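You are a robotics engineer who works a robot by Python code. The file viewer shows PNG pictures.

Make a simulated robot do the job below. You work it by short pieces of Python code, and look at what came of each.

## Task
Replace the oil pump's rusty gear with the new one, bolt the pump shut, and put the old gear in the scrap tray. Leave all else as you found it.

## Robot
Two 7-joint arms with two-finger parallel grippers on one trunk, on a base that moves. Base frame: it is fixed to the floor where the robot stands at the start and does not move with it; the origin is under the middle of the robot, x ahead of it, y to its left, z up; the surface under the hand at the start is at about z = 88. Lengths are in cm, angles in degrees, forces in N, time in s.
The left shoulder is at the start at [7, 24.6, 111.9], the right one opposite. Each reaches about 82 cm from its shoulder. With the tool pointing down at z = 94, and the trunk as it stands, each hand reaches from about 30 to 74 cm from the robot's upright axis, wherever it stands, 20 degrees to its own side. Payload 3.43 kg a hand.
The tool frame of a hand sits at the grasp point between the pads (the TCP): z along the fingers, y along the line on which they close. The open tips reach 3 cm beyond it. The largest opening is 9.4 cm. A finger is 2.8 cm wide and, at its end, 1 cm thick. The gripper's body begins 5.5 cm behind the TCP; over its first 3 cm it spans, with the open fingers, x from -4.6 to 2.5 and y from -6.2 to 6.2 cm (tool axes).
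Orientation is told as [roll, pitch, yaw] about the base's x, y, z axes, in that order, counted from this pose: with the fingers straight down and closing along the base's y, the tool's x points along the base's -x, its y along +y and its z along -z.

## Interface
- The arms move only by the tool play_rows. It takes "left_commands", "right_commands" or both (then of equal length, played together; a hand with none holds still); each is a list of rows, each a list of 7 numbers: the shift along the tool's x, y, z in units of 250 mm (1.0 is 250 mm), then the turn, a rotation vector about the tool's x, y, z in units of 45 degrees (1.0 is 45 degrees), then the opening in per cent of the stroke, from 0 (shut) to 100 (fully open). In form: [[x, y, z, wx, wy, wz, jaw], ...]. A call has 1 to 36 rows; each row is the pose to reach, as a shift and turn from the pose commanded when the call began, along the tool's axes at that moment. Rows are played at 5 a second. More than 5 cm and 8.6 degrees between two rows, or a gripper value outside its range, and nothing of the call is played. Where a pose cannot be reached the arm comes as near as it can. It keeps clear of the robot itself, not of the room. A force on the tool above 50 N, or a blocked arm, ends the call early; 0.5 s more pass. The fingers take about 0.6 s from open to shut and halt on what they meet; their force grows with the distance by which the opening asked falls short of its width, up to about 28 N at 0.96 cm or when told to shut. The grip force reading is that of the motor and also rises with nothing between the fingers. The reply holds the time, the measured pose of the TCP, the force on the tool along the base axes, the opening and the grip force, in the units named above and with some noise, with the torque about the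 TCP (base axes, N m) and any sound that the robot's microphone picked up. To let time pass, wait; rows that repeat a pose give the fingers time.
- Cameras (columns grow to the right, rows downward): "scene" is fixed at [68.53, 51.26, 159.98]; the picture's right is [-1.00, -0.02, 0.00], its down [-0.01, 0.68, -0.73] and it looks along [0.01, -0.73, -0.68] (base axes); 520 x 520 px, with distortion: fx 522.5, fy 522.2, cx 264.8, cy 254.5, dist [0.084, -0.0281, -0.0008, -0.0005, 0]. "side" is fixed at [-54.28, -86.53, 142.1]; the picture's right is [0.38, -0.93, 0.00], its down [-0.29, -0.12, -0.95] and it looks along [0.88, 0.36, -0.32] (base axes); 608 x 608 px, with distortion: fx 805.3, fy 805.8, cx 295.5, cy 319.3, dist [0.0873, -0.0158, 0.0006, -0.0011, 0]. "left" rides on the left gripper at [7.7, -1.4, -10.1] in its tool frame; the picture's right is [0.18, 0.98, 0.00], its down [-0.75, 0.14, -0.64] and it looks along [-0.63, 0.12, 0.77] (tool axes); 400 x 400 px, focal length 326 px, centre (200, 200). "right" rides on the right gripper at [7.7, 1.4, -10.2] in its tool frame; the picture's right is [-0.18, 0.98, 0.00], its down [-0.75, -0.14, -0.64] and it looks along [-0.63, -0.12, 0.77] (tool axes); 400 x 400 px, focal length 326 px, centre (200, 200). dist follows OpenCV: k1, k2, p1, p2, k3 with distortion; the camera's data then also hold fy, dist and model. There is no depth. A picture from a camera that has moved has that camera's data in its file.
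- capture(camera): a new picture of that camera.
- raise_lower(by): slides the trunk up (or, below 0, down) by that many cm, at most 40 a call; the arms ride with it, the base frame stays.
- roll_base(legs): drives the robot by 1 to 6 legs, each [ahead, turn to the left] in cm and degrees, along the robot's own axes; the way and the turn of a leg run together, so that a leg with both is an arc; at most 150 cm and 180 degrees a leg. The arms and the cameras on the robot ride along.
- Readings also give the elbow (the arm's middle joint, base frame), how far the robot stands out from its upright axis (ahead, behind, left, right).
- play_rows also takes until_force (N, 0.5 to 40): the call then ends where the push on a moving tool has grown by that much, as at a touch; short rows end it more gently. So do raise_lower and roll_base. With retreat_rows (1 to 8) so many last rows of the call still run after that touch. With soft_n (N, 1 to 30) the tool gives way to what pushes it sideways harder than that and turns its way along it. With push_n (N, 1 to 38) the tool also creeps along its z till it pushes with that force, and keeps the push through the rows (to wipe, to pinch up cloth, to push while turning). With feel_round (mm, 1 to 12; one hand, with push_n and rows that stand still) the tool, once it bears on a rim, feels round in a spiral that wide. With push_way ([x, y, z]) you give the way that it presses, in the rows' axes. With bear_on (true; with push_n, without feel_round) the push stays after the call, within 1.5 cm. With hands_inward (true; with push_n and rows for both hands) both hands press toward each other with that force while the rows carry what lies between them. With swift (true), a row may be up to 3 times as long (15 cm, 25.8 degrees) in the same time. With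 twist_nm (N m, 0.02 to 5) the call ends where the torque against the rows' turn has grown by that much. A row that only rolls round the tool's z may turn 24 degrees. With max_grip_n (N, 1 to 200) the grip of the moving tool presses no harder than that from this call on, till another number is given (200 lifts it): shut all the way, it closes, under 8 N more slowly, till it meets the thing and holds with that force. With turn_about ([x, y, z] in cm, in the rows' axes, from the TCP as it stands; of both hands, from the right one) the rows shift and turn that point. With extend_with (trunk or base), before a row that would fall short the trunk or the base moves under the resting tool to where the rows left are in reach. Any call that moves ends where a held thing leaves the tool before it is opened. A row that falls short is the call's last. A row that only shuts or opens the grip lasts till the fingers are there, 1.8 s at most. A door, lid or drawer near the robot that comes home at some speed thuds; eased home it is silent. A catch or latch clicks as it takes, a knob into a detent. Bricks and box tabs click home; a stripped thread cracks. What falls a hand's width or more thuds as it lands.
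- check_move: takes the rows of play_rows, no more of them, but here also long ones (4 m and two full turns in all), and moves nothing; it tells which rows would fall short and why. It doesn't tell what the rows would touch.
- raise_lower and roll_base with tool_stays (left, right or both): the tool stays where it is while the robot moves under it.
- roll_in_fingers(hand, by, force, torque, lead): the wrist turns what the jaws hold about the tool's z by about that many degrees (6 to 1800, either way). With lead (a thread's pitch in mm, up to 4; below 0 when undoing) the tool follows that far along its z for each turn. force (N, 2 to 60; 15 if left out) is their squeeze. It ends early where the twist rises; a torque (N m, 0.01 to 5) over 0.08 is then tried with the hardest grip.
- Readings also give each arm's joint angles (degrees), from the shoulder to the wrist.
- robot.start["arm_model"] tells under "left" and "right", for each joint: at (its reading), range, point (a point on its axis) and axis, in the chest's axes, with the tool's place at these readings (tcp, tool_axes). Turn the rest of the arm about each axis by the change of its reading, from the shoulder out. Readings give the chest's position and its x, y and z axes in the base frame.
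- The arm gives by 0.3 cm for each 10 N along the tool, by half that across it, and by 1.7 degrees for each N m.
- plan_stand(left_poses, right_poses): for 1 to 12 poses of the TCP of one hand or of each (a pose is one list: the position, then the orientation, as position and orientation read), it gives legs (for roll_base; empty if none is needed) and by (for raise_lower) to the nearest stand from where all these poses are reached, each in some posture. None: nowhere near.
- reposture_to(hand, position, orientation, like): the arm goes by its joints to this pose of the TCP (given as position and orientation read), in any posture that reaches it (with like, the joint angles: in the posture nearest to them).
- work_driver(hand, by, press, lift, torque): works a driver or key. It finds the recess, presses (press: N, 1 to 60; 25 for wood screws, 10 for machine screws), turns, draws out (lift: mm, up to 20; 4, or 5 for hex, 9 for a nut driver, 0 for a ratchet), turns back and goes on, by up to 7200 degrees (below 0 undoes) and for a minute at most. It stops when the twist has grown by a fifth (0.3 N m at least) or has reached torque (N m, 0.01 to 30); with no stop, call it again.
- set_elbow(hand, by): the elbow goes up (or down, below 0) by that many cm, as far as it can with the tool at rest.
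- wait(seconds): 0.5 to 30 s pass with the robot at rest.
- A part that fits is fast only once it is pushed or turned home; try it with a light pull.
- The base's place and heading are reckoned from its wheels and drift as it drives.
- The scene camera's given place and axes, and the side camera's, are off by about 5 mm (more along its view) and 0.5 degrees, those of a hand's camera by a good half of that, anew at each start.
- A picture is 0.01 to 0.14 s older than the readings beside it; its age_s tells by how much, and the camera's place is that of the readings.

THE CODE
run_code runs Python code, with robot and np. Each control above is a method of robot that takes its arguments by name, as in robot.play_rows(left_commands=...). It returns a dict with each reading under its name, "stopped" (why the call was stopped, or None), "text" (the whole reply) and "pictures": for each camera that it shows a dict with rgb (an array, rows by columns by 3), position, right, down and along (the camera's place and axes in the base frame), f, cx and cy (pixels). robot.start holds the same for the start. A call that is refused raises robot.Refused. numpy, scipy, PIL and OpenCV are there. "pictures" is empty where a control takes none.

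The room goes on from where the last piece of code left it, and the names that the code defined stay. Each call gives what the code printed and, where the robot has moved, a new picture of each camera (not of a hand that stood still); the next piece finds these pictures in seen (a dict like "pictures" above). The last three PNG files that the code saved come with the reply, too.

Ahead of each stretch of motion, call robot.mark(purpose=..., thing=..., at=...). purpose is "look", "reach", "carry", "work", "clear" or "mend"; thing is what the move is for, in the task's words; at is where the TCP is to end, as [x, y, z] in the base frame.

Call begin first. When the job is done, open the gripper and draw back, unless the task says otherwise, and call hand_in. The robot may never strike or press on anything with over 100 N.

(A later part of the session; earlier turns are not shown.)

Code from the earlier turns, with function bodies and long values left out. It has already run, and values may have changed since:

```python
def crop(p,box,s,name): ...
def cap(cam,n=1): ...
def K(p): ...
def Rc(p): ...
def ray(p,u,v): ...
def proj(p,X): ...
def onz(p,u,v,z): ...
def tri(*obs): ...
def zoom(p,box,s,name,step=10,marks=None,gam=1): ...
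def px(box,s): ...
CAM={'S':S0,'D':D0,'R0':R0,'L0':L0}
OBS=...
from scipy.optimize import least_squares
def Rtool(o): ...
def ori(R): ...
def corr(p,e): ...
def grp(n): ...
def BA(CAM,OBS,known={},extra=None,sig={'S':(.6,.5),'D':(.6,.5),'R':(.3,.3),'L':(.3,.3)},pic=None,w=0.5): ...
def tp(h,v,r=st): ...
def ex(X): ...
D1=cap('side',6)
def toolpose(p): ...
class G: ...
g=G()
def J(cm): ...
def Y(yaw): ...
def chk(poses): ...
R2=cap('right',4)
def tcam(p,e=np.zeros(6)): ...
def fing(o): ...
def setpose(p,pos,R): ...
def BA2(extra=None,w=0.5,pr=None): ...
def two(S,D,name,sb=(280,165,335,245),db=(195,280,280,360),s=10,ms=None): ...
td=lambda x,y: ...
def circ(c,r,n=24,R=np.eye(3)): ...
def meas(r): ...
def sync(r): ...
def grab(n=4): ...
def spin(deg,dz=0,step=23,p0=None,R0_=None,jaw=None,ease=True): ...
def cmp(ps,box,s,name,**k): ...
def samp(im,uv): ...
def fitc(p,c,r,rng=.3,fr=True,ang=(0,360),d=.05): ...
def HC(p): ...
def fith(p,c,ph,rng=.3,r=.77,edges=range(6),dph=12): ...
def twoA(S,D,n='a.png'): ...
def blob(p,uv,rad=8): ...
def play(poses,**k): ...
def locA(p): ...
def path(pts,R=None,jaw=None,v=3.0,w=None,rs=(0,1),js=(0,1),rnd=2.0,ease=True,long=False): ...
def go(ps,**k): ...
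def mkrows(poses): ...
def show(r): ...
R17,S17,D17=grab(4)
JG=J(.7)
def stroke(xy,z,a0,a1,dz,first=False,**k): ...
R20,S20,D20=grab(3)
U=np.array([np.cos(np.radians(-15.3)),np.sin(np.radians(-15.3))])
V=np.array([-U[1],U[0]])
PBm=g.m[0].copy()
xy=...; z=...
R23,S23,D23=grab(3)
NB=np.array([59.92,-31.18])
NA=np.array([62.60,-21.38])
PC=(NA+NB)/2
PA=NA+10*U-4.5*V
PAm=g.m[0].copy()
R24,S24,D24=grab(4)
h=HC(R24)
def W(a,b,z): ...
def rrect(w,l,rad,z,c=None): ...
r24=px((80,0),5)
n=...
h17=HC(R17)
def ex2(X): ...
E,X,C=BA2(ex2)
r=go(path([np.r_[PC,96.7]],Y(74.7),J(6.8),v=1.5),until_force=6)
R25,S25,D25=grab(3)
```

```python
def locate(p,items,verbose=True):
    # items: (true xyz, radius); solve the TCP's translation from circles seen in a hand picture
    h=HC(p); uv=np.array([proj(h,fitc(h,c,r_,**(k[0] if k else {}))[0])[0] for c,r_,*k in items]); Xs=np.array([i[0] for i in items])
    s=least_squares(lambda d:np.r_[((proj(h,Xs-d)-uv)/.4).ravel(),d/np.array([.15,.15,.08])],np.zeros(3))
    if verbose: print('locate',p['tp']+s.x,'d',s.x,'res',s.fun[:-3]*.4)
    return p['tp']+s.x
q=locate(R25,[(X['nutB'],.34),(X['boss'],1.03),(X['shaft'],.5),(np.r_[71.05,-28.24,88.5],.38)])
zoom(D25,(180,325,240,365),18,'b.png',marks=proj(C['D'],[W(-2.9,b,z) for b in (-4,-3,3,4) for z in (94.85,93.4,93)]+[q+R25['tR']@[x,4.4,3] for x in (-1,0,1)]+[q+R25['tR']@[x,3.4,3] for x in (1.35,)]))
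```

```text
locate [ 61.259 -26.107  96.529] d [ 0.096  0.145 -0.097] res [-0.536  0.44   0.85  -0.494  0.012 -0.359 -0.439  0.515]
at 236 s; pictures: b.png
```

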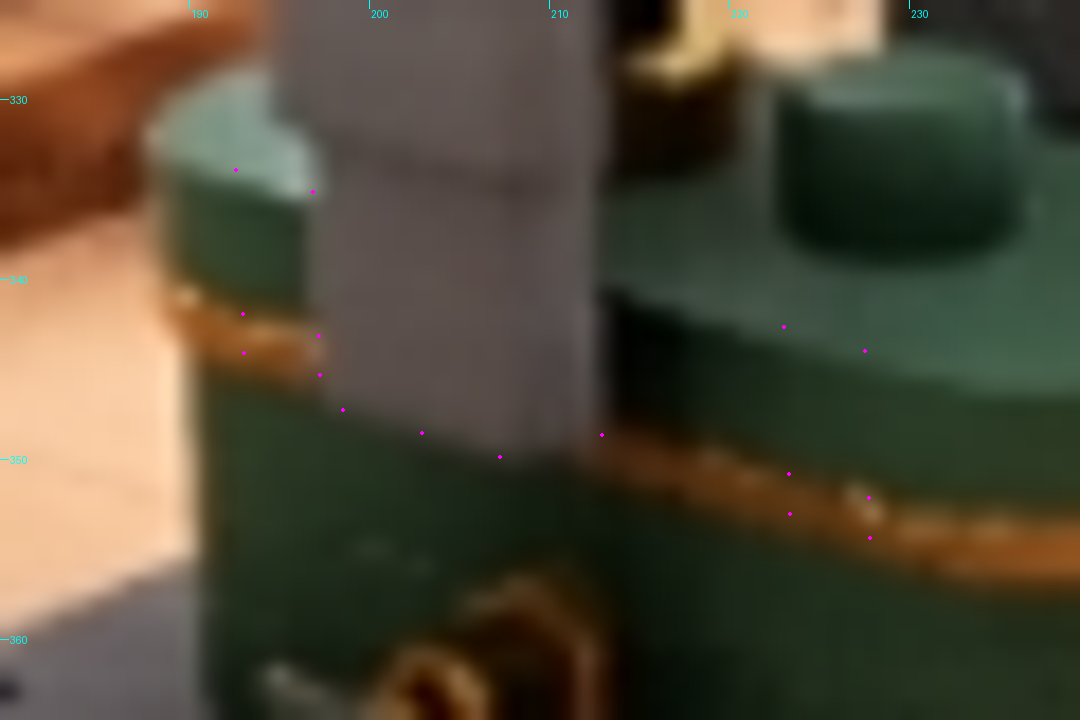

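```python
g.p=np.array([61.26,-26.13,96.6]); g.R=Rtool([.08,-.06,74.7])
robot.mark(purpose='carry',thing='pump cover',at=[*PC,102.5])
r=go([(np.r_[PC,96.62],Y(74.7),J(6.3)),(np.r_[PC,96.62],Y(74.7),0)])
R26,S26,D26=grab(3); COVq=locate(R26,[(X['nutB'],.34),(X['boss'],1.03),(X['shaft'],.5)])
r=go(path([np.r_[PC,102.3]],v=.6),until_force=15,soft_n=3)
R27,S27,D27=grab(3)
zoom(D27,(180,280,270,385),10,'b.png')
cmp([R26,R27],(80,0,330,270),3,'a.png')
```

```text
time: 237.3 | ft_force: [0.1, 3.6, 0.9] | wrist_torque: [-0.04, -0.01, -0.01] | opening: 5.79 | grip_force: 28.4 | joint angles: [147.7, 59.4, 31.5, 120.5, -43.9, -87.6, 5.6] | elbow: [40.31, -51.23, 124.12] | chest position: [13.73, -6.53, 111.78] | 
  cmd [ 61.26 -26.28  96.62] [ 0.   0.  74.7] meas [ 61.229 -26.185  96.641] [ 0.085  0.098 74.723]
locate [ 61.284 -26.171  96.473] d [ 0.055  0.014 -0.168] res [ 0.476  0.165 -0.63  -0.077  0.083 -0.219]
time: 240.5 | ft_force: [-0.8, 1.0, -6.8] | wrist_torque: [0.0, 0.0, -0.02] | opening: 5.79 | grip_force: 27.9 | joint angles: [155.3, 57.4, 32.0, 118.1, -33.6, -95.1, 6.0] | elbow: [38.89, -51.03, 126.14] | chest position: [13.76, -6.55, 111.87] | 
sync [ 61.345 -26.341 102.4  ] [ 0.122  0.061 74.82 ]
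  cmd [ 61.345 -26.341 102.4  ] [ 0.122  0.061 74.82 ] meas [ 61.333 -26.326 102.196] [ 0.122  0.061 74.786]
at 240 s; pictures: scene, right, side, b.png, a.png
```

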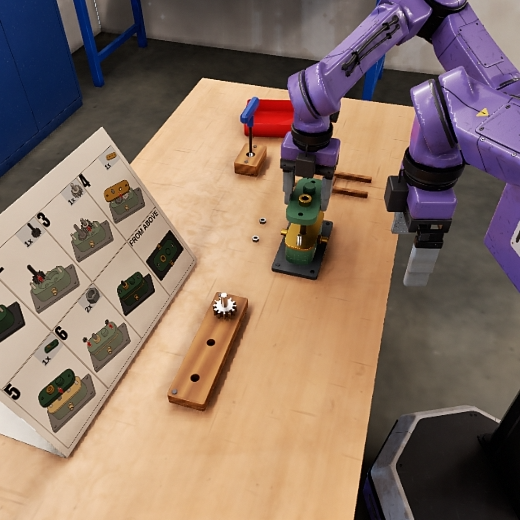

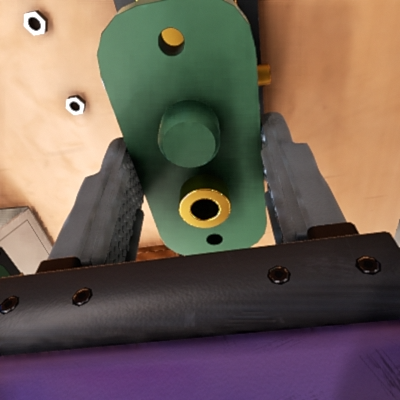

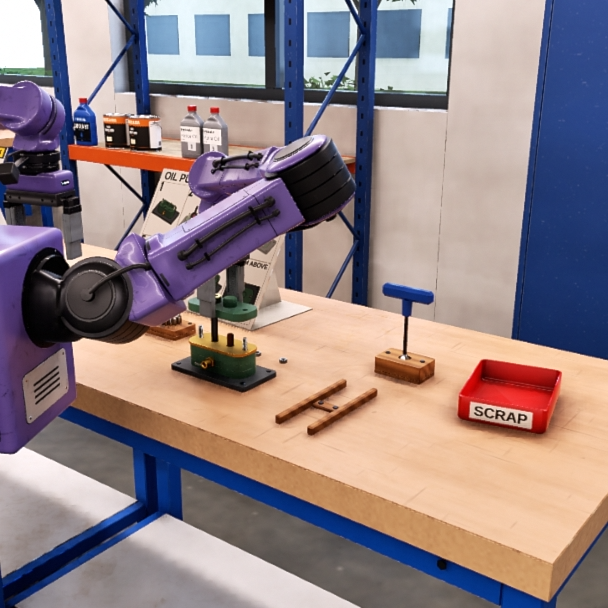

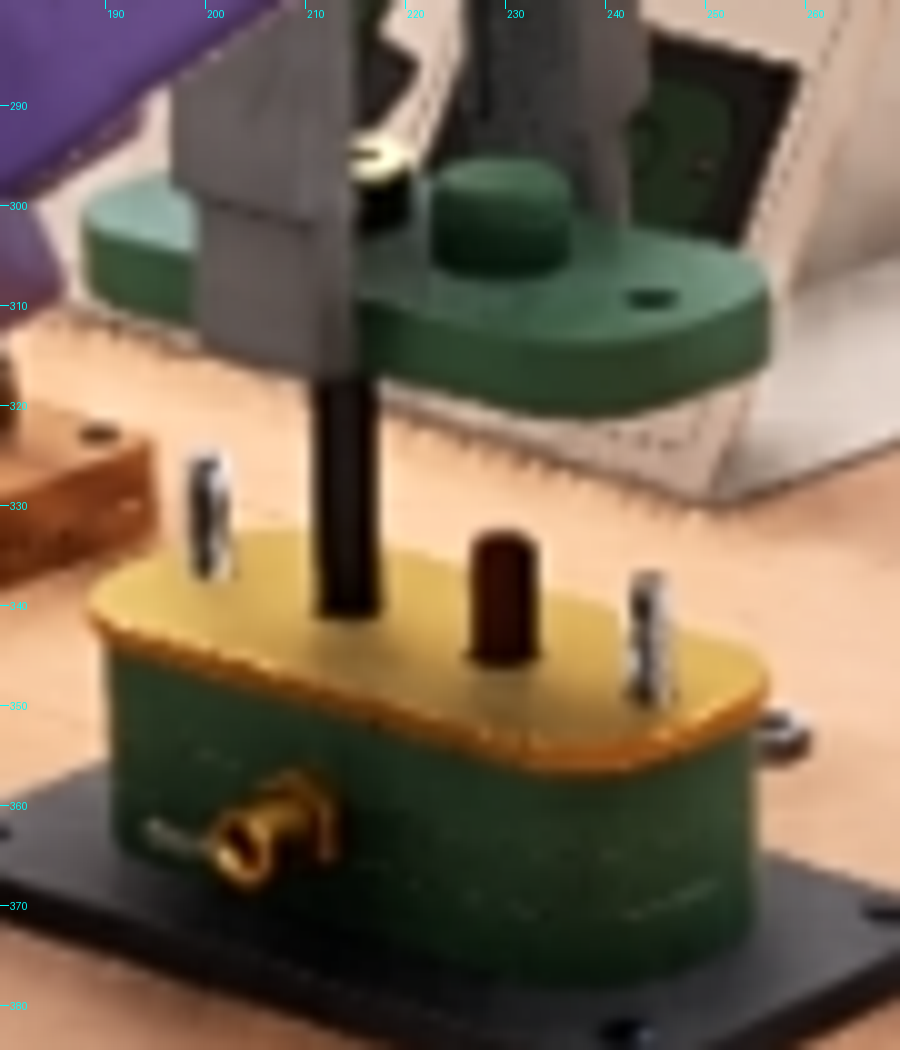

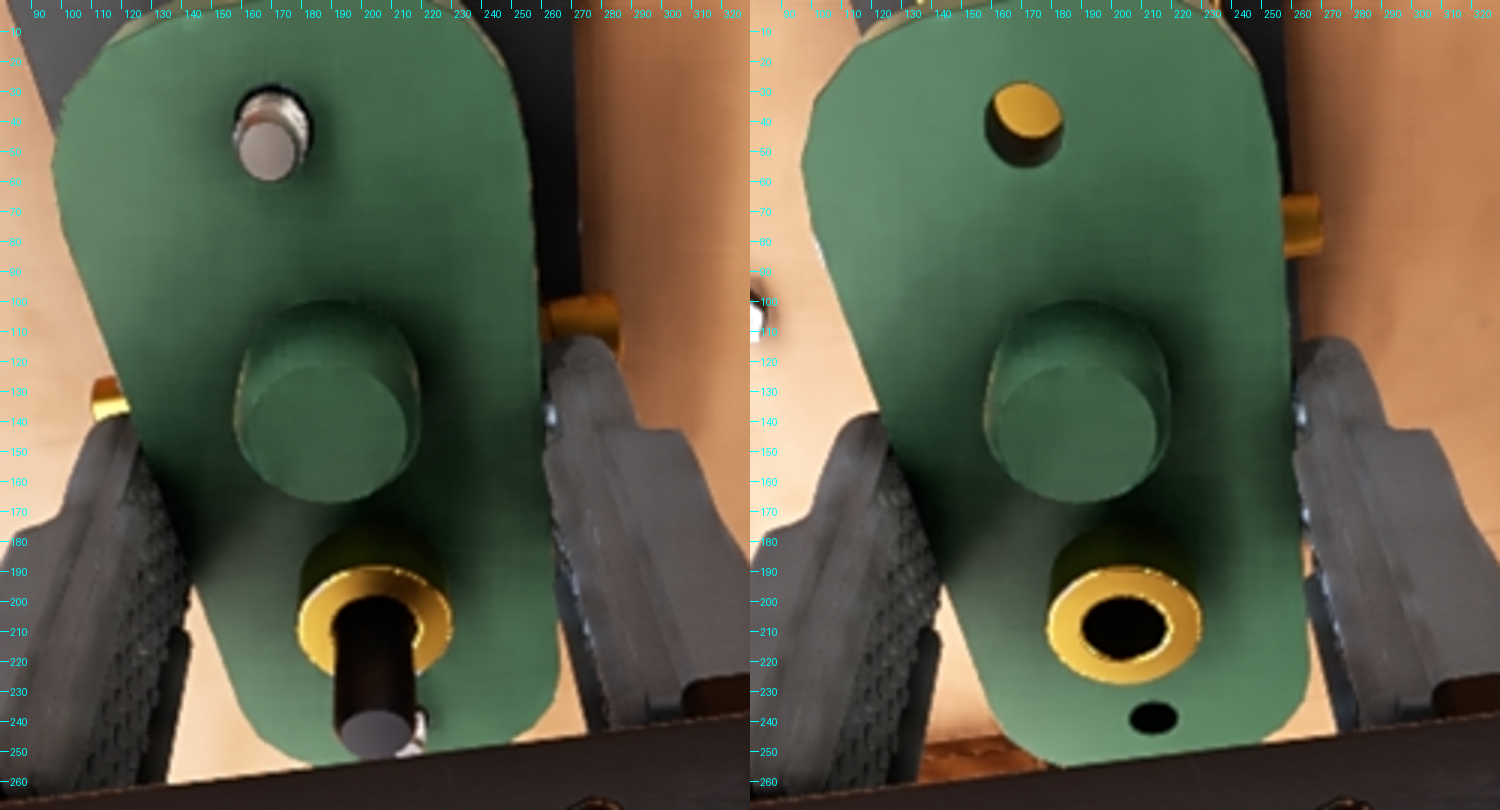

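```python
RC=np.array([54.30,-48.25]); CV=RC+5.5*U; GK=RC-5.5*U
g.R=Rtool([.08,.04,74.75])
robot.mark(purpose='carry',thing='pump cover',at=[*CV,92.3])
r=go(path([np.r_[PC-2*V,103.2],np.r_[CV,101.5],np.r_[CV,93.4]],Y(74.7),v=2.6,rnd=3))
r=go([(np.r_[CV,z],g.R,0) for z in (93,92.7,92.45,92.25,92.05,91.85,91.65)],until_force=8)
R28,S28,D28=grab(3); CVm=g.m
zoom(D28,(265,330,400,440),8,'b.png')
```

```text
time: 244.2 | ft_force: [-1.3, 0.5, -6.1] | wrist_torque: [0.05, -0.03, -0.01] | opening: 5.79 | grip_force: 28.0 | joint angles: [146.5, 110.1, 45.1, 112.5, -53.0, -133.3, -6.7] | elbow: [27.87, -57.25, 104.26] | chest position: [13.71, -6.74, 111.81] | 
  cmd [ 59.605 -49.701  93.4  ] [ 0.   0.  74.7] meas [ 59.607 -49.734  93.205] [-0.01   0.249 74.682]
time: 245.9 | ft_force: [-0.1, -0.3, -4.3] | wrist_torque: [0.03, -0.08, 0.0] | opening: 5.79 | grip_force: 28.0 | joint angles: [146.6, 110.5, 44.2, 112.5, -54.6, -132.0, -7.8] | elbow: [27.96, -57.41, 103.65] | chest position: [13.68, -6.72, 111.79] | stopped in row 6 (right hand): the force on the tool changed by as much as was asked; the commanded pose now lies on the row's line, as far along as the tool got | 
  cmd [ 59.605 -49.701  92.504] [ 0.   0.  74.7] meas [ 59.571 -49.757  92.504] [-0.035  0.2   74.782]
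at 246 s; pictures: scene, right, side, b.png
```

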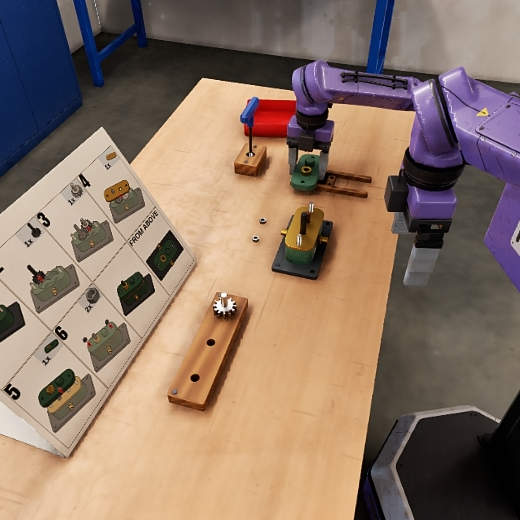

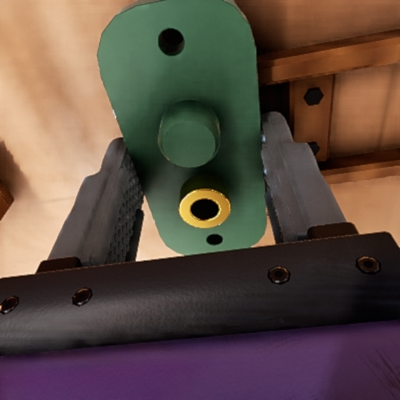

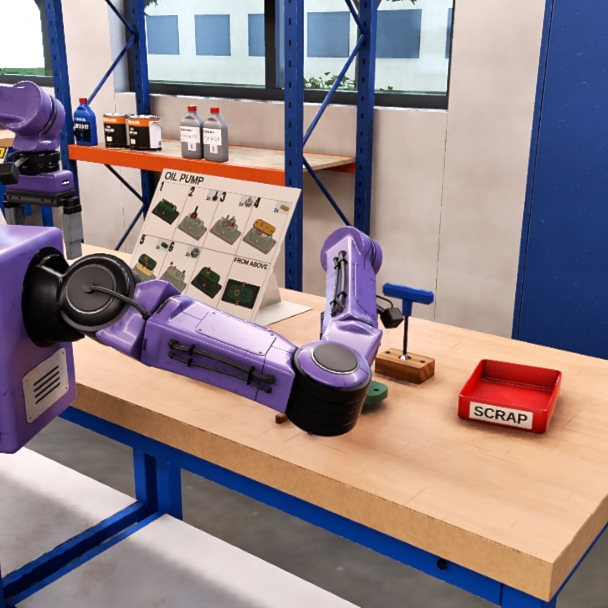

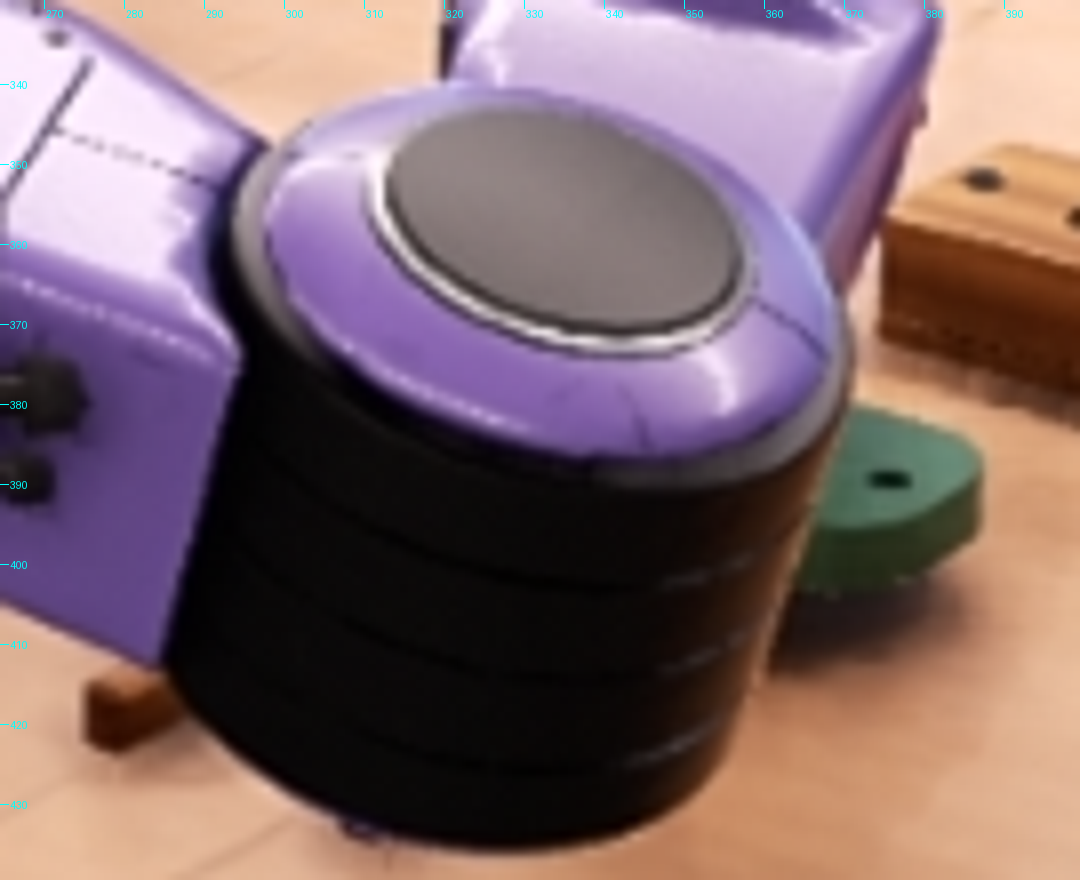

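```python
robot.mark(purpose='clear',thing='pump cover',at=[*CV,100])
r=go([(g.p+[0,0,-.12],g.R,0),(g.p+[0,0,-.12],g.R,J(7))]); CVm=g.m
R29,_,_=grab(3)
robot.mark(purpose='reach',thing='pump gasket',at=[*PC,95.7])
r=go(path([np.r_[CV,101],np.r_[PC-3*V,103],np.r_[PC,102.5],np.r_[PC,99.5]],Y(74.7),J(7),v=3,rnd=2.5))
R30,S30,D30=grab(4); h=HC(R30)
q=locate(R30,[(X['nutB'],.34),(X['shaft'],.5)])
zoom(R30,(80,0,330,250),5,'a.png',marks=proj(h,list(rrect(2.9,6.3,1.8,93.35))+[X['nutB'],X['nutA']]))
```

```text
time: 246.8 | ft_force: [0.3, 0.7, 0.3] | wrist_torque: [-0.02, 0.03, 0.01] | opening: 6.98 | grip_force: 0.0 | joint angles: [146.7, 110.5, 43.8, 112.4, -55.0, -131.5, -8.1] | elbow: [27.96, -57.41, 103.65] | chest position: [13.66, -6.7, 111.81] | 
  cmd [ 59.605 -49.701  92.384] [ 0.   0.  74.7] meas [ 59.641 -49.575  92.361] [-0.029  0.035 74.684]
time: 250.5 | ft_force: [0.2, 0.2, 0.0] | wrist_torque: [-0.01, 0.02, 0.01] | opening: 6.98 | grip_force: 0.0 | joint angles: [131.8, 67.4, 55.2, 119.4, -41.6, -105.2, 16.0] | elbow: [41.01, -52.74, 119.39] | chest position: [13.68, -6.53, 111.86] | 
  cmd [ 61.26 -26.28  99.5 ] [ 0.   0.  74.7] meas [ 61.391 -25.974  99.433] [-0.056  0.112 74.693]
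locate [ 61.659 -25.594  98.827] d [ 0.268  0.38  -0.607] res [-1.839  1.24   2.165 -1.802]
at 251 s; pictures: scene, right, side, a.png
```

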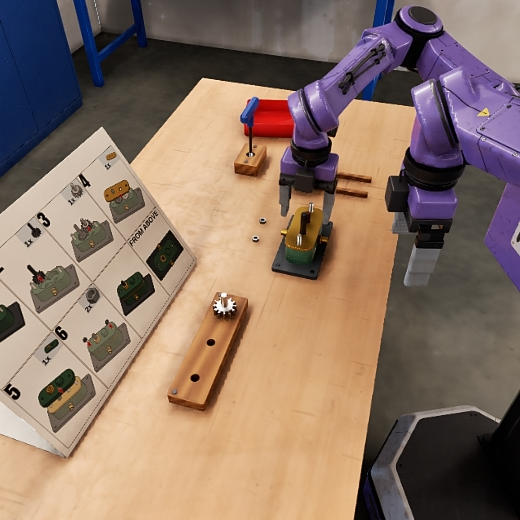

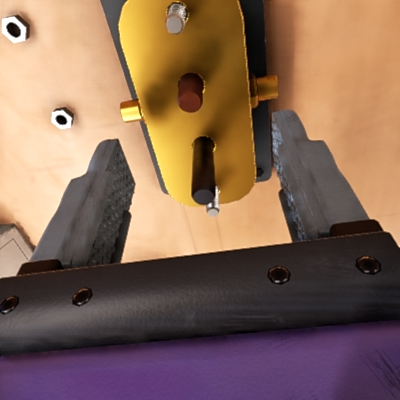

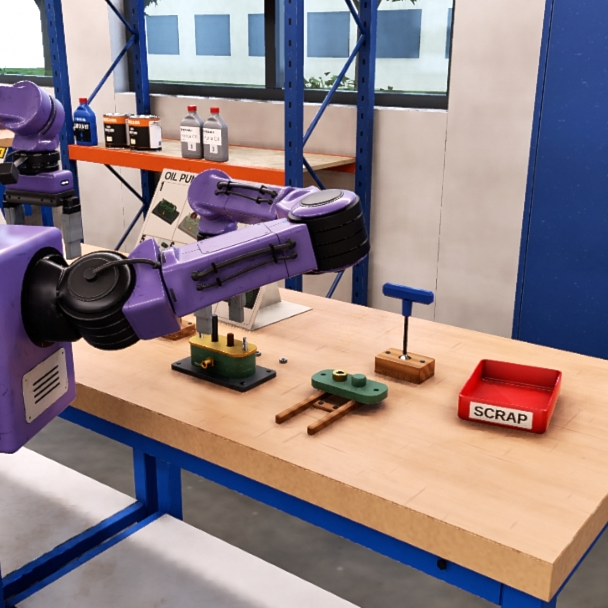

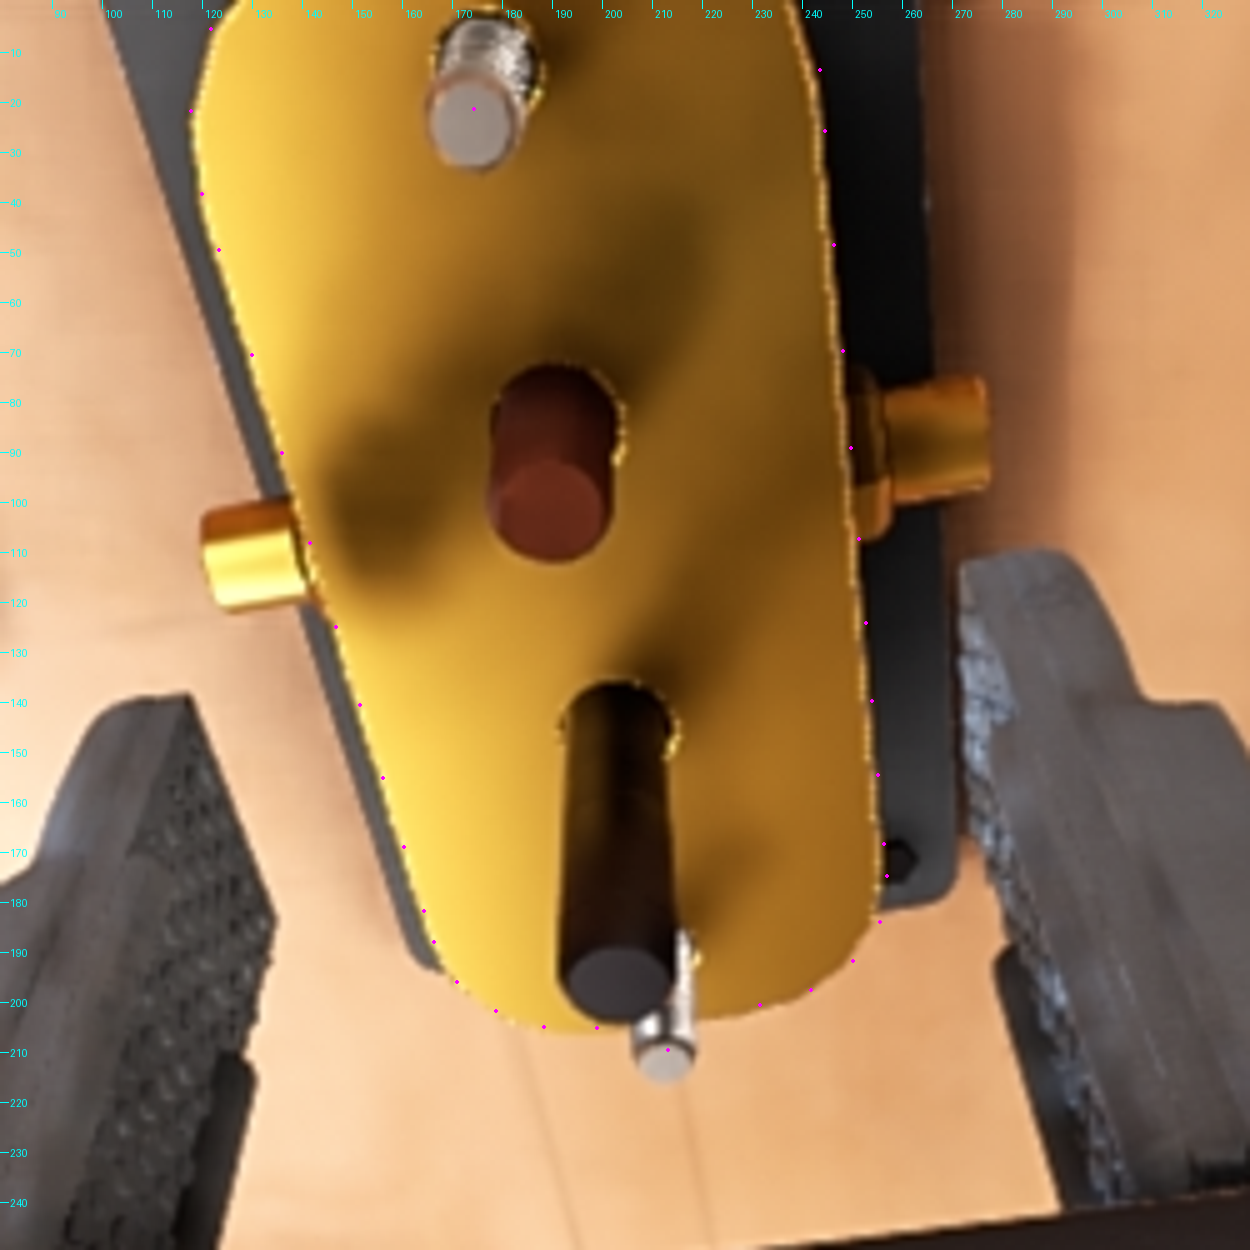

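```python
def locm(p,items):
    h=HC(p); uv=np.array([i[1] for i in items]); Xs=np.array([X[i[0]] if isinstance(i[0],str) else i[0] for i in items])
    s=least_squares(lambda d:np.r_[((proj(h,Xs-d)-uv)/.5).ravel(),d/np.array([.15,.15,.07])],np.zeros(3))
    print('locate',p['tp']+s.x,'d',s.x,'res',s.fun[:-3]*.5); return p['tp']+s.x
q=locm(R30,[('nutB',r24(471,124)),('nutA',r24(664,1063)),('shaft',r24(616,980))])
CAM['R30']=R30; OBS['nutB']['R30']=r24(471,124); OBS['nutA']['R30']=r24(664,1063); OBS['shaft']['R30']=r24(616,980); OBS['idler']={'R30':r24(550,508),'D':px((180,280),10)(504,541)}
g.p=np.r_[q[:2],99.45]
robot.mark(purpose='reach',thing='pump gasket',at=[*PC,95.7])
r=go(path([np.r_[PC,95.72]],Y(74.7),J(6.6),v=1.5),until_force=6); assert not r['stopped']
r=go([(g.p.copy(),g.R,J(5.3))])
R31,S31,D31=grab(3)
zoom(D31,(180,305,270,385),12,'b.png')
zoom(R31,(80,0,330,270),4,'a.png')
```

```text
locate [ 61.303 -26.048  99.421] d [-0.089 -0.074 -0.012] res [-0.454 -0.008 -0.08  -1.132  0.624  0.846]
time: 252.6 | ft_force: [-0.4, 0.3, -0.2] | wrist_torque: [-0.02, 0.01, -0.02] | opening: 6.69 | grip_force: 0.1 | joint angles: [128.0, 68.9, 53.0, 120.8, -48.8, -99.7, 13.7] | elbow: [41.42, -53.09, 118.33] | chest position: [13.69, -6.53, 111.86] | 
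  cmd [ 61.26 -26.28  95.72] [ 0.   0.  74.7] meas [ 61.189 -26.586  95.518] [-0.016  0.191 74.758]
time: 253.2 | ft_force: [1.1, 0.7, 0.6] | mean force: [-0.14, 0.11, 0.49] | wrist_torque: [-0.06, 0.13, 0.01] | opening: 5.8 | grip_force: 14.4 | joint angles: [128.0, 68.9, 53.0, 120.7, -48.8, -99.6, 13.6] | elbow: [41.42, -53.09, 118.33] | chest position: [13.67, -6.52, 111.86] | 
  cmd [ 61.26 -26.28  95.72] [ 0.   0.  74.7] meas [ 61.206 -26.594  95.52 ] [-0.019  0.139 74.749]
at 253 s; pictures: scene, right, side, b.png, a.png
```

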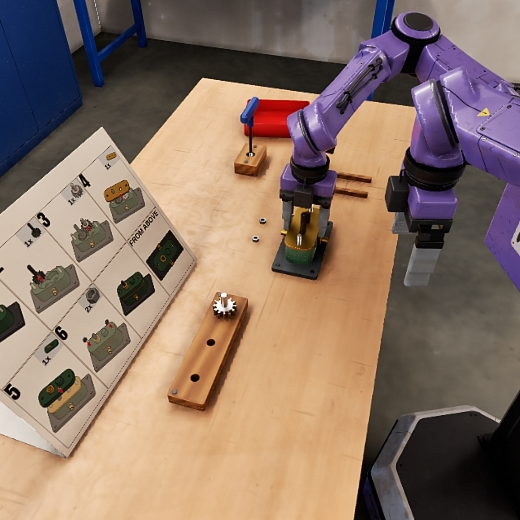

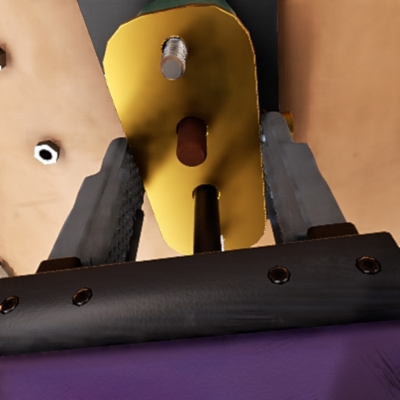

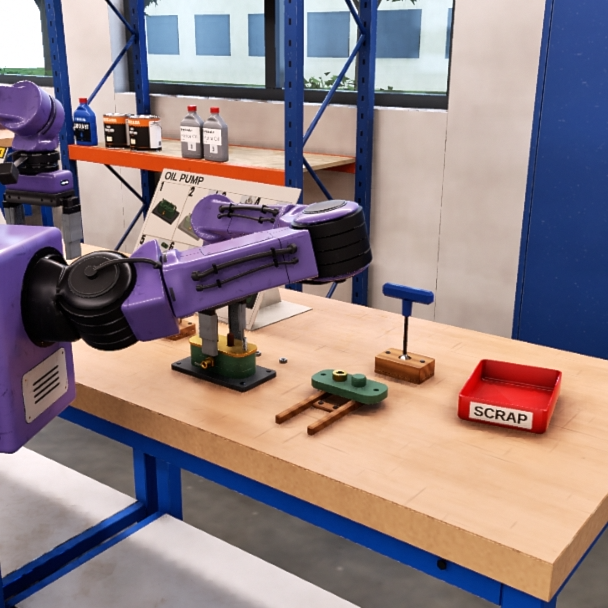

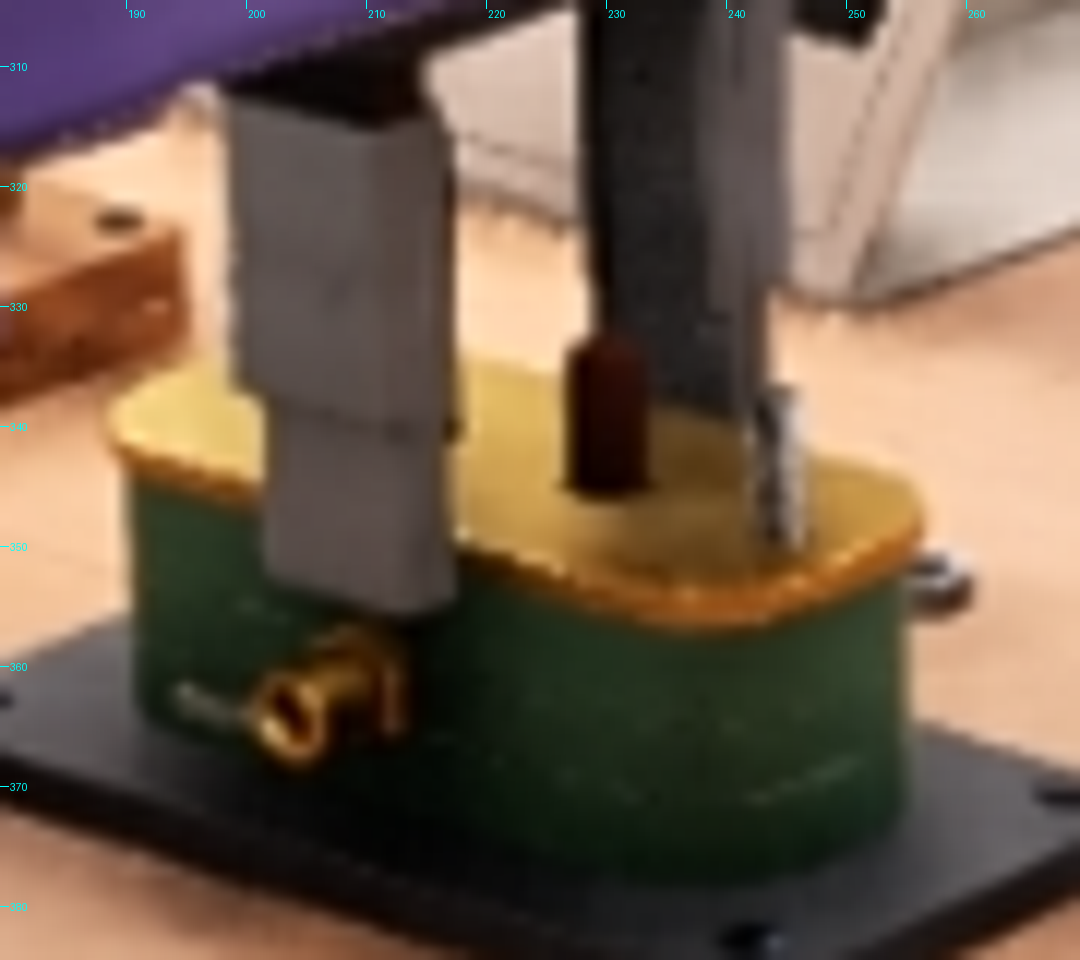

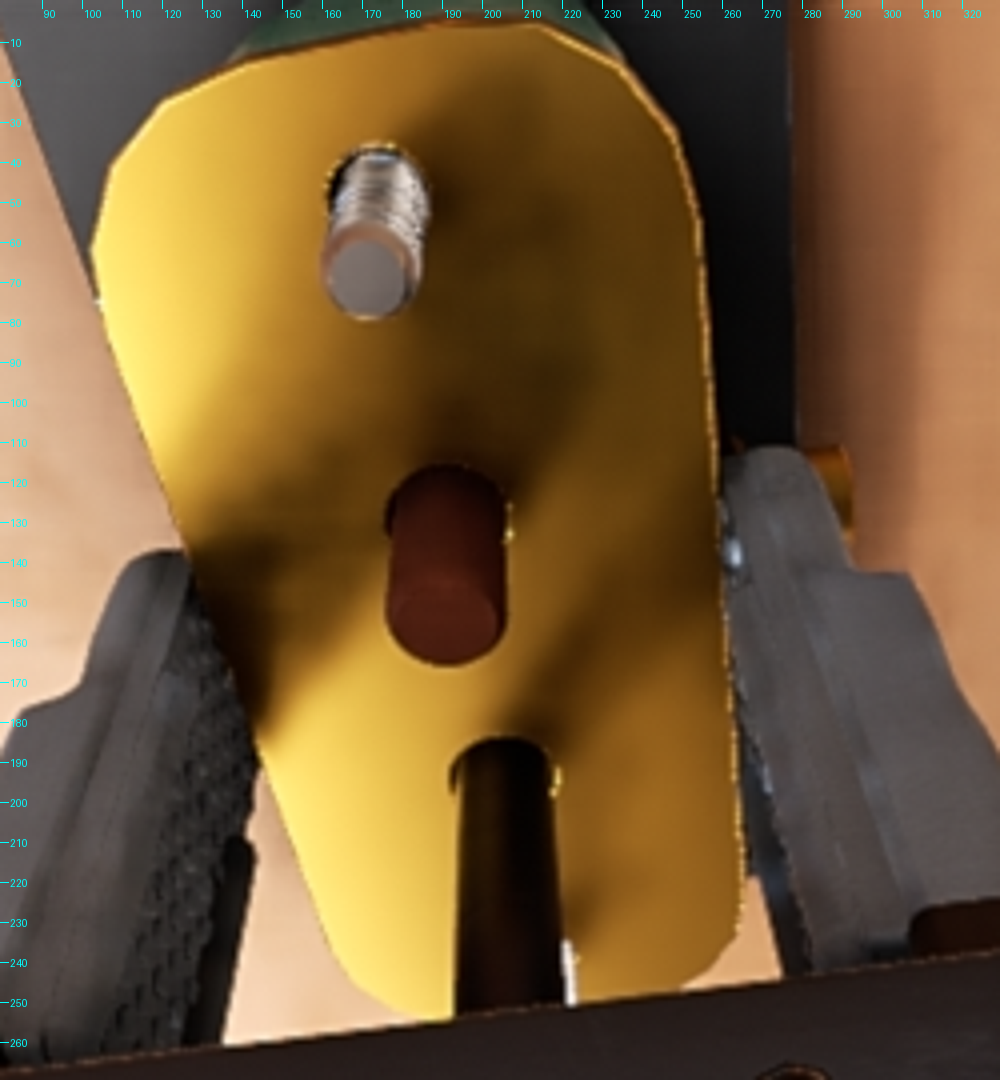

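```python
robot.mark(purpose='carry',thing='pump gasket',at=[*GK,91.7])
r=go(path([g.p+[0.03,0.08,6.2]],v=.6),until_force=8,soft_n=2)
R32,S32,D32=grab(3)
zoom(D32,(180,280,270,385),10,'b.png')
cmp([R31,R32],(80,0,330,270),3,'a.png')
```

```text
time: 256.5 | ft_force: [0.0, 0.7, -2.9] | wrist_torque: [-0.02, 0.01, 0.03] | opening: 5.79 | grip_force: 13.9 | joint angles: [136.4, 67.1, 53.9, 118.4, -37.2, -108.3, 16.4] | elbow: [40.35, -52.65, 120.33] | chest position: [13.71, -6.54, 111.86] | 
sync [ 61.322 -26.436 101.751] [ 0.038  0.135 74.64 ]
  cmd [ 61.322 -26.436 101.751] [ 0.038  0.135 74.64 ] meas [ 61.322 -26.426 101.664] [ 0.045  0.172 74.691]
at 256 s; pictures: scene, right, side, b.png, a.png
```

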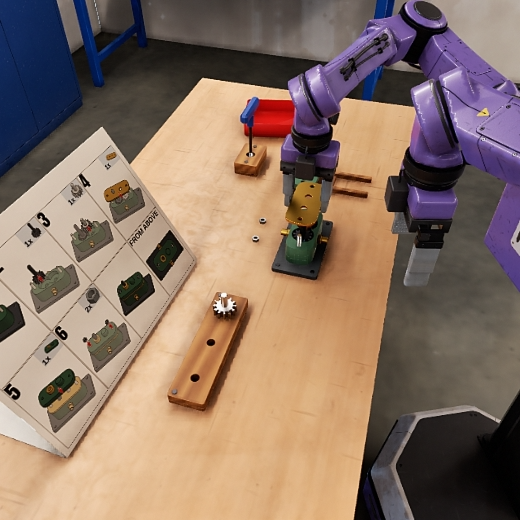

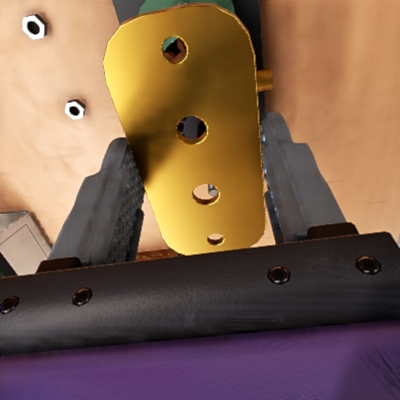

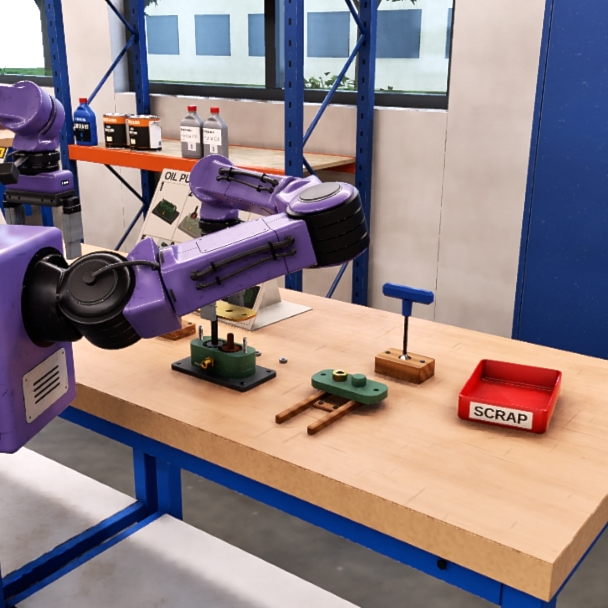

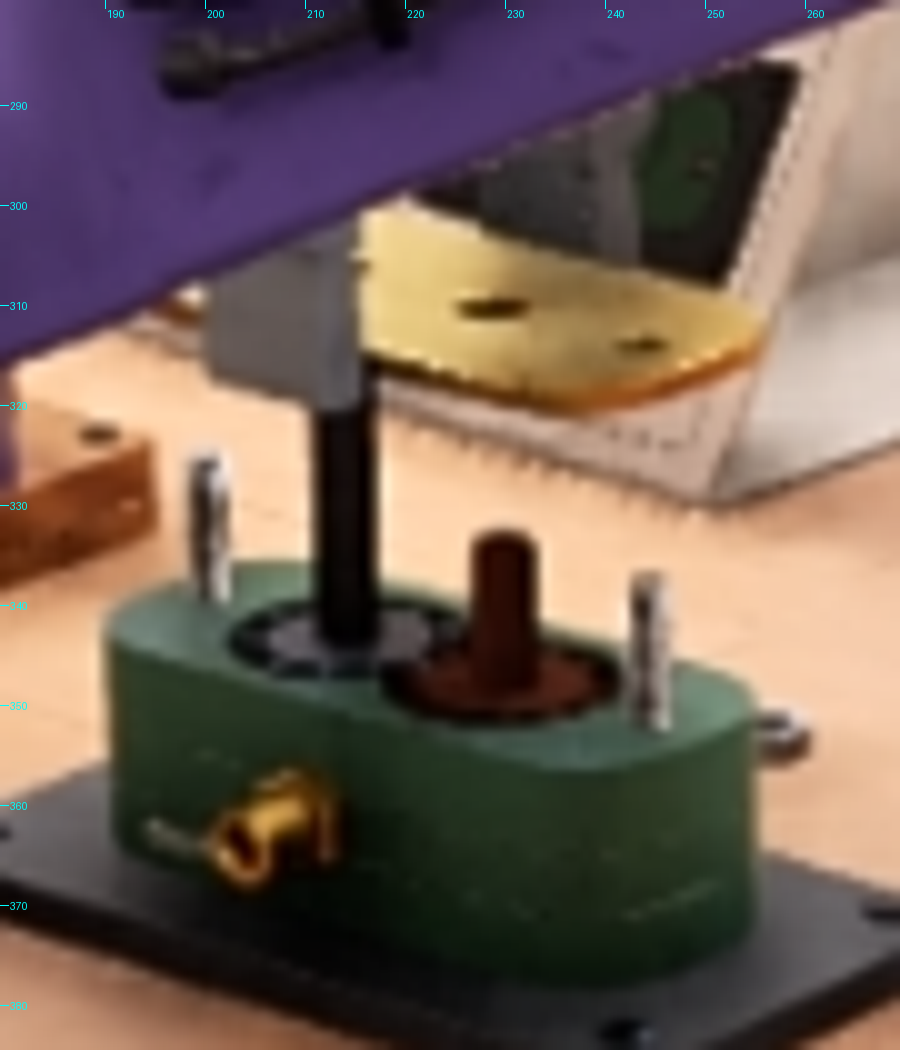

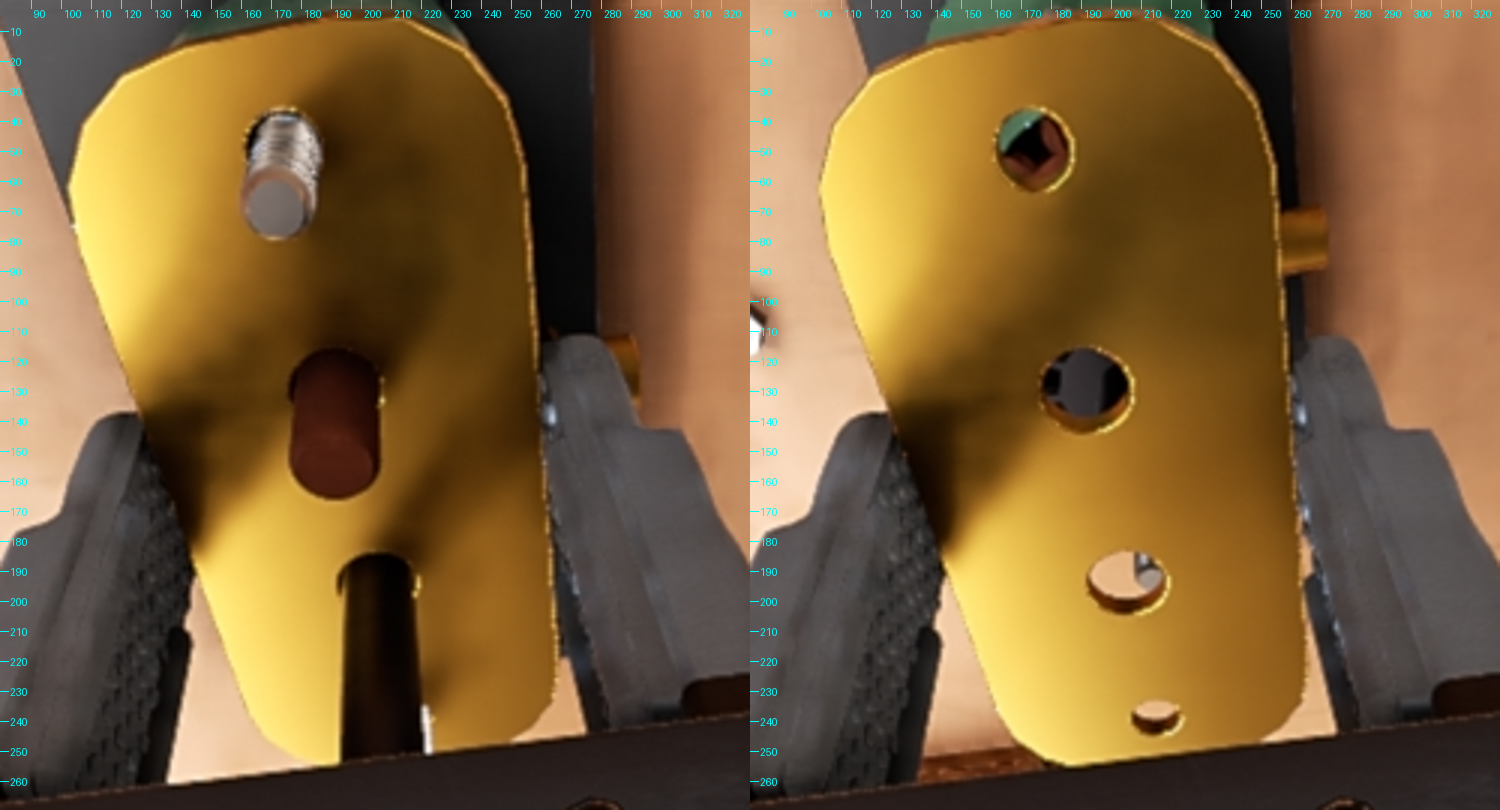

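```python
robot.mark(purpose='carry',thing='pump gasket',at=[*GK,91.7])
r=go(path([np.r_[PC-2*V-1*U,102.4],np.r_[GK,100.5],np.r_[GK,92.8]],Y(74.7),v=2.6,rnd=3))
r=go([(np.r_[GK,z],g.R,g.jaw) for z in (92.4,92.1,91.9,91.7,91.5,91.3)],until_force=4)
R33,S33,D33=grab(3); GKm=g.m
```

```text
time: 260.0 | ft_force: [0.0, -0.3, -3.7] | wrist_torque: [0.0, -0.02, 0.0] | opening: 5.79 | grip_force: 13.9 | joint angles: [126.7, 127.6, 64.8, 135.6, -48.4, -139.3, 0.5] | elbow: [18.31, -55.98, 101.81] | chest position: [13.7, -6.56, 111.91] | 
  cmd [ 48.995 -46.799  92.8  ] [ 0.   0.  74.7] meas [ 49.2   -46.619  92.799] [-0.248 -0.128 74.673]
time: 261.6 | ft_force: [0.4, -0.3, -2.2] | wrist_torque: [-0.04, -0.01, -0.01] | opening: 5.79 | grip_force: 14.2 | joint angles: [127.3, 128.7, 63.1, 135.5, -50.8, -138.4, -1.0] | elbow: [17.99, -55.73, 101.0] | chest position: [13.7, -6.55, 111.9] | stopped in row 5 (right hand): the force on the tool changed by as much as was asked; the commanded pose now lies on the row's line, as far along as the tool got | 
  cmd [ 48.995 -46.799  91.956] [ 0.   0.  74.7] meas [ 49.109 -46.776  91.956] [-0.198 -0.026 74.689]
at 262 s; pictures: scene, right, side
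```

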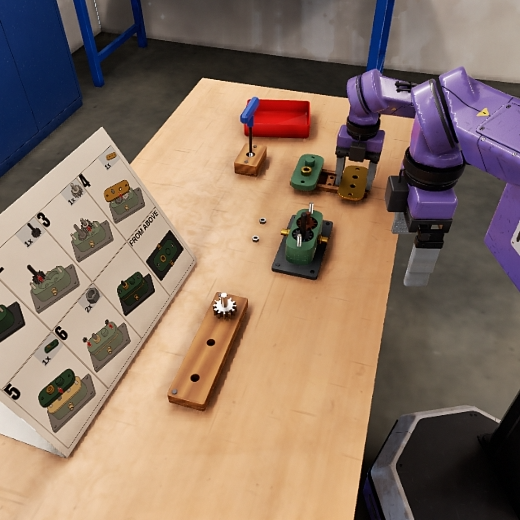

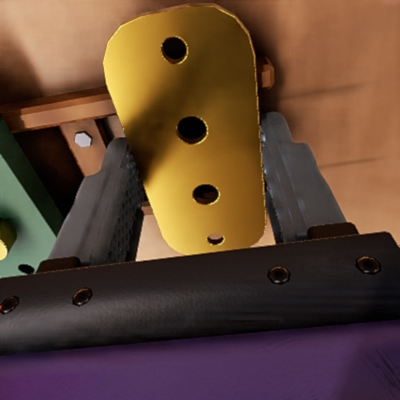

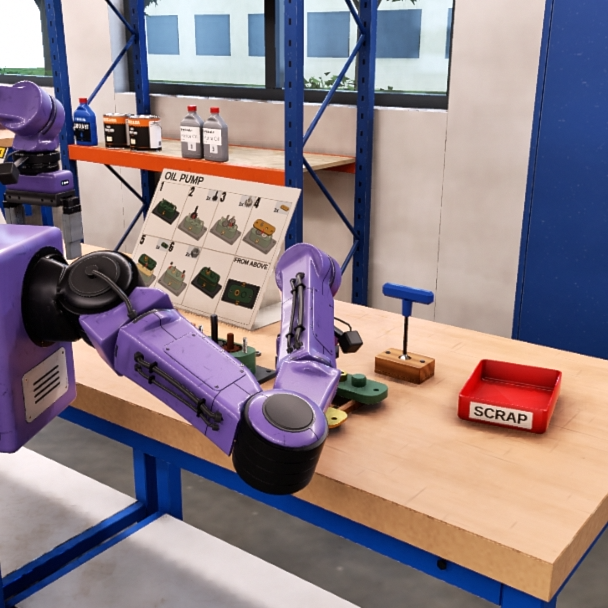

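```python
robot.mark(purpose='clear',thing='pump gasket',at=[*GK,100])
r=go([(g.p+[0,0,-.06],g.R,g.jaw),(g.p+[0,0,-.06],g.R,J(6.8))]); GKm=g.m
R34,_,_=grab(3)
ID=PC-1.8*V; DG=PC+1.8*V
robot.mark(purpose='reach',thing='rusty gear',at=[*ID,96.3])
r=go(path([np.r_[GK,101],np.r_[ID-2*V-1.5*U,103],np.r_[ID,102.6],np.r_[ID,100]],Y(74.7),J(4.6),v=3,rnd=2.5,js=(.3,.7)))
R35,S35,D35=grab(6); h=HC(R35)
zoom(R35,(110,20,290,240),6,'a.png',marks=proj(h,[X['nutB'],X['nutA'],X['shaft'],np.r_[ID,95.5]]+circ(np.r_[ID,93],2.15)),gam=.6)
```

```text
time: 262.3 | ft_force: [0.4, 0.0, 0.4] | wrist_torque: [0.0, 0.0, 0.01] | opening: 6.77 | grip_force: 0.0 | joint angles: [127.3, 129.0, 62.9, 135.6, -51.1, -138.3, -1.2] | elbow: [17.92, -55.51, 100.95] | chest position: [13.75, -6.67, 111.95] | 
  cmd [ 48.995 -46.799  91.896] [ 0.   0.  74.7] meas [ 48.967 -46.762  91.812] [-0.221 -0.065 74.639]
time: 265.7 | ft_force: [0.1, -0.1, 1.0] | wrist_torque: [-0.02, 0.02, 0.02] | opening: 4.48 | grip_force: 0.0 | joint angles: [109.5, 74.8, 81.4, 120.7, -40.8, -118.3, 22.2] | elbow: [40.24, -54.37, 115.24] | chest position: [13.75, -6.65, 111.94] | 
  cmd [ 60.785 -28.016 100.   ] [ 0.   0.  74.7] meas [ 60.884 -28.02  100.047] [-0.345  0.031 74.692]
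at 266 s; pictures: scene, right, side, a.png
```

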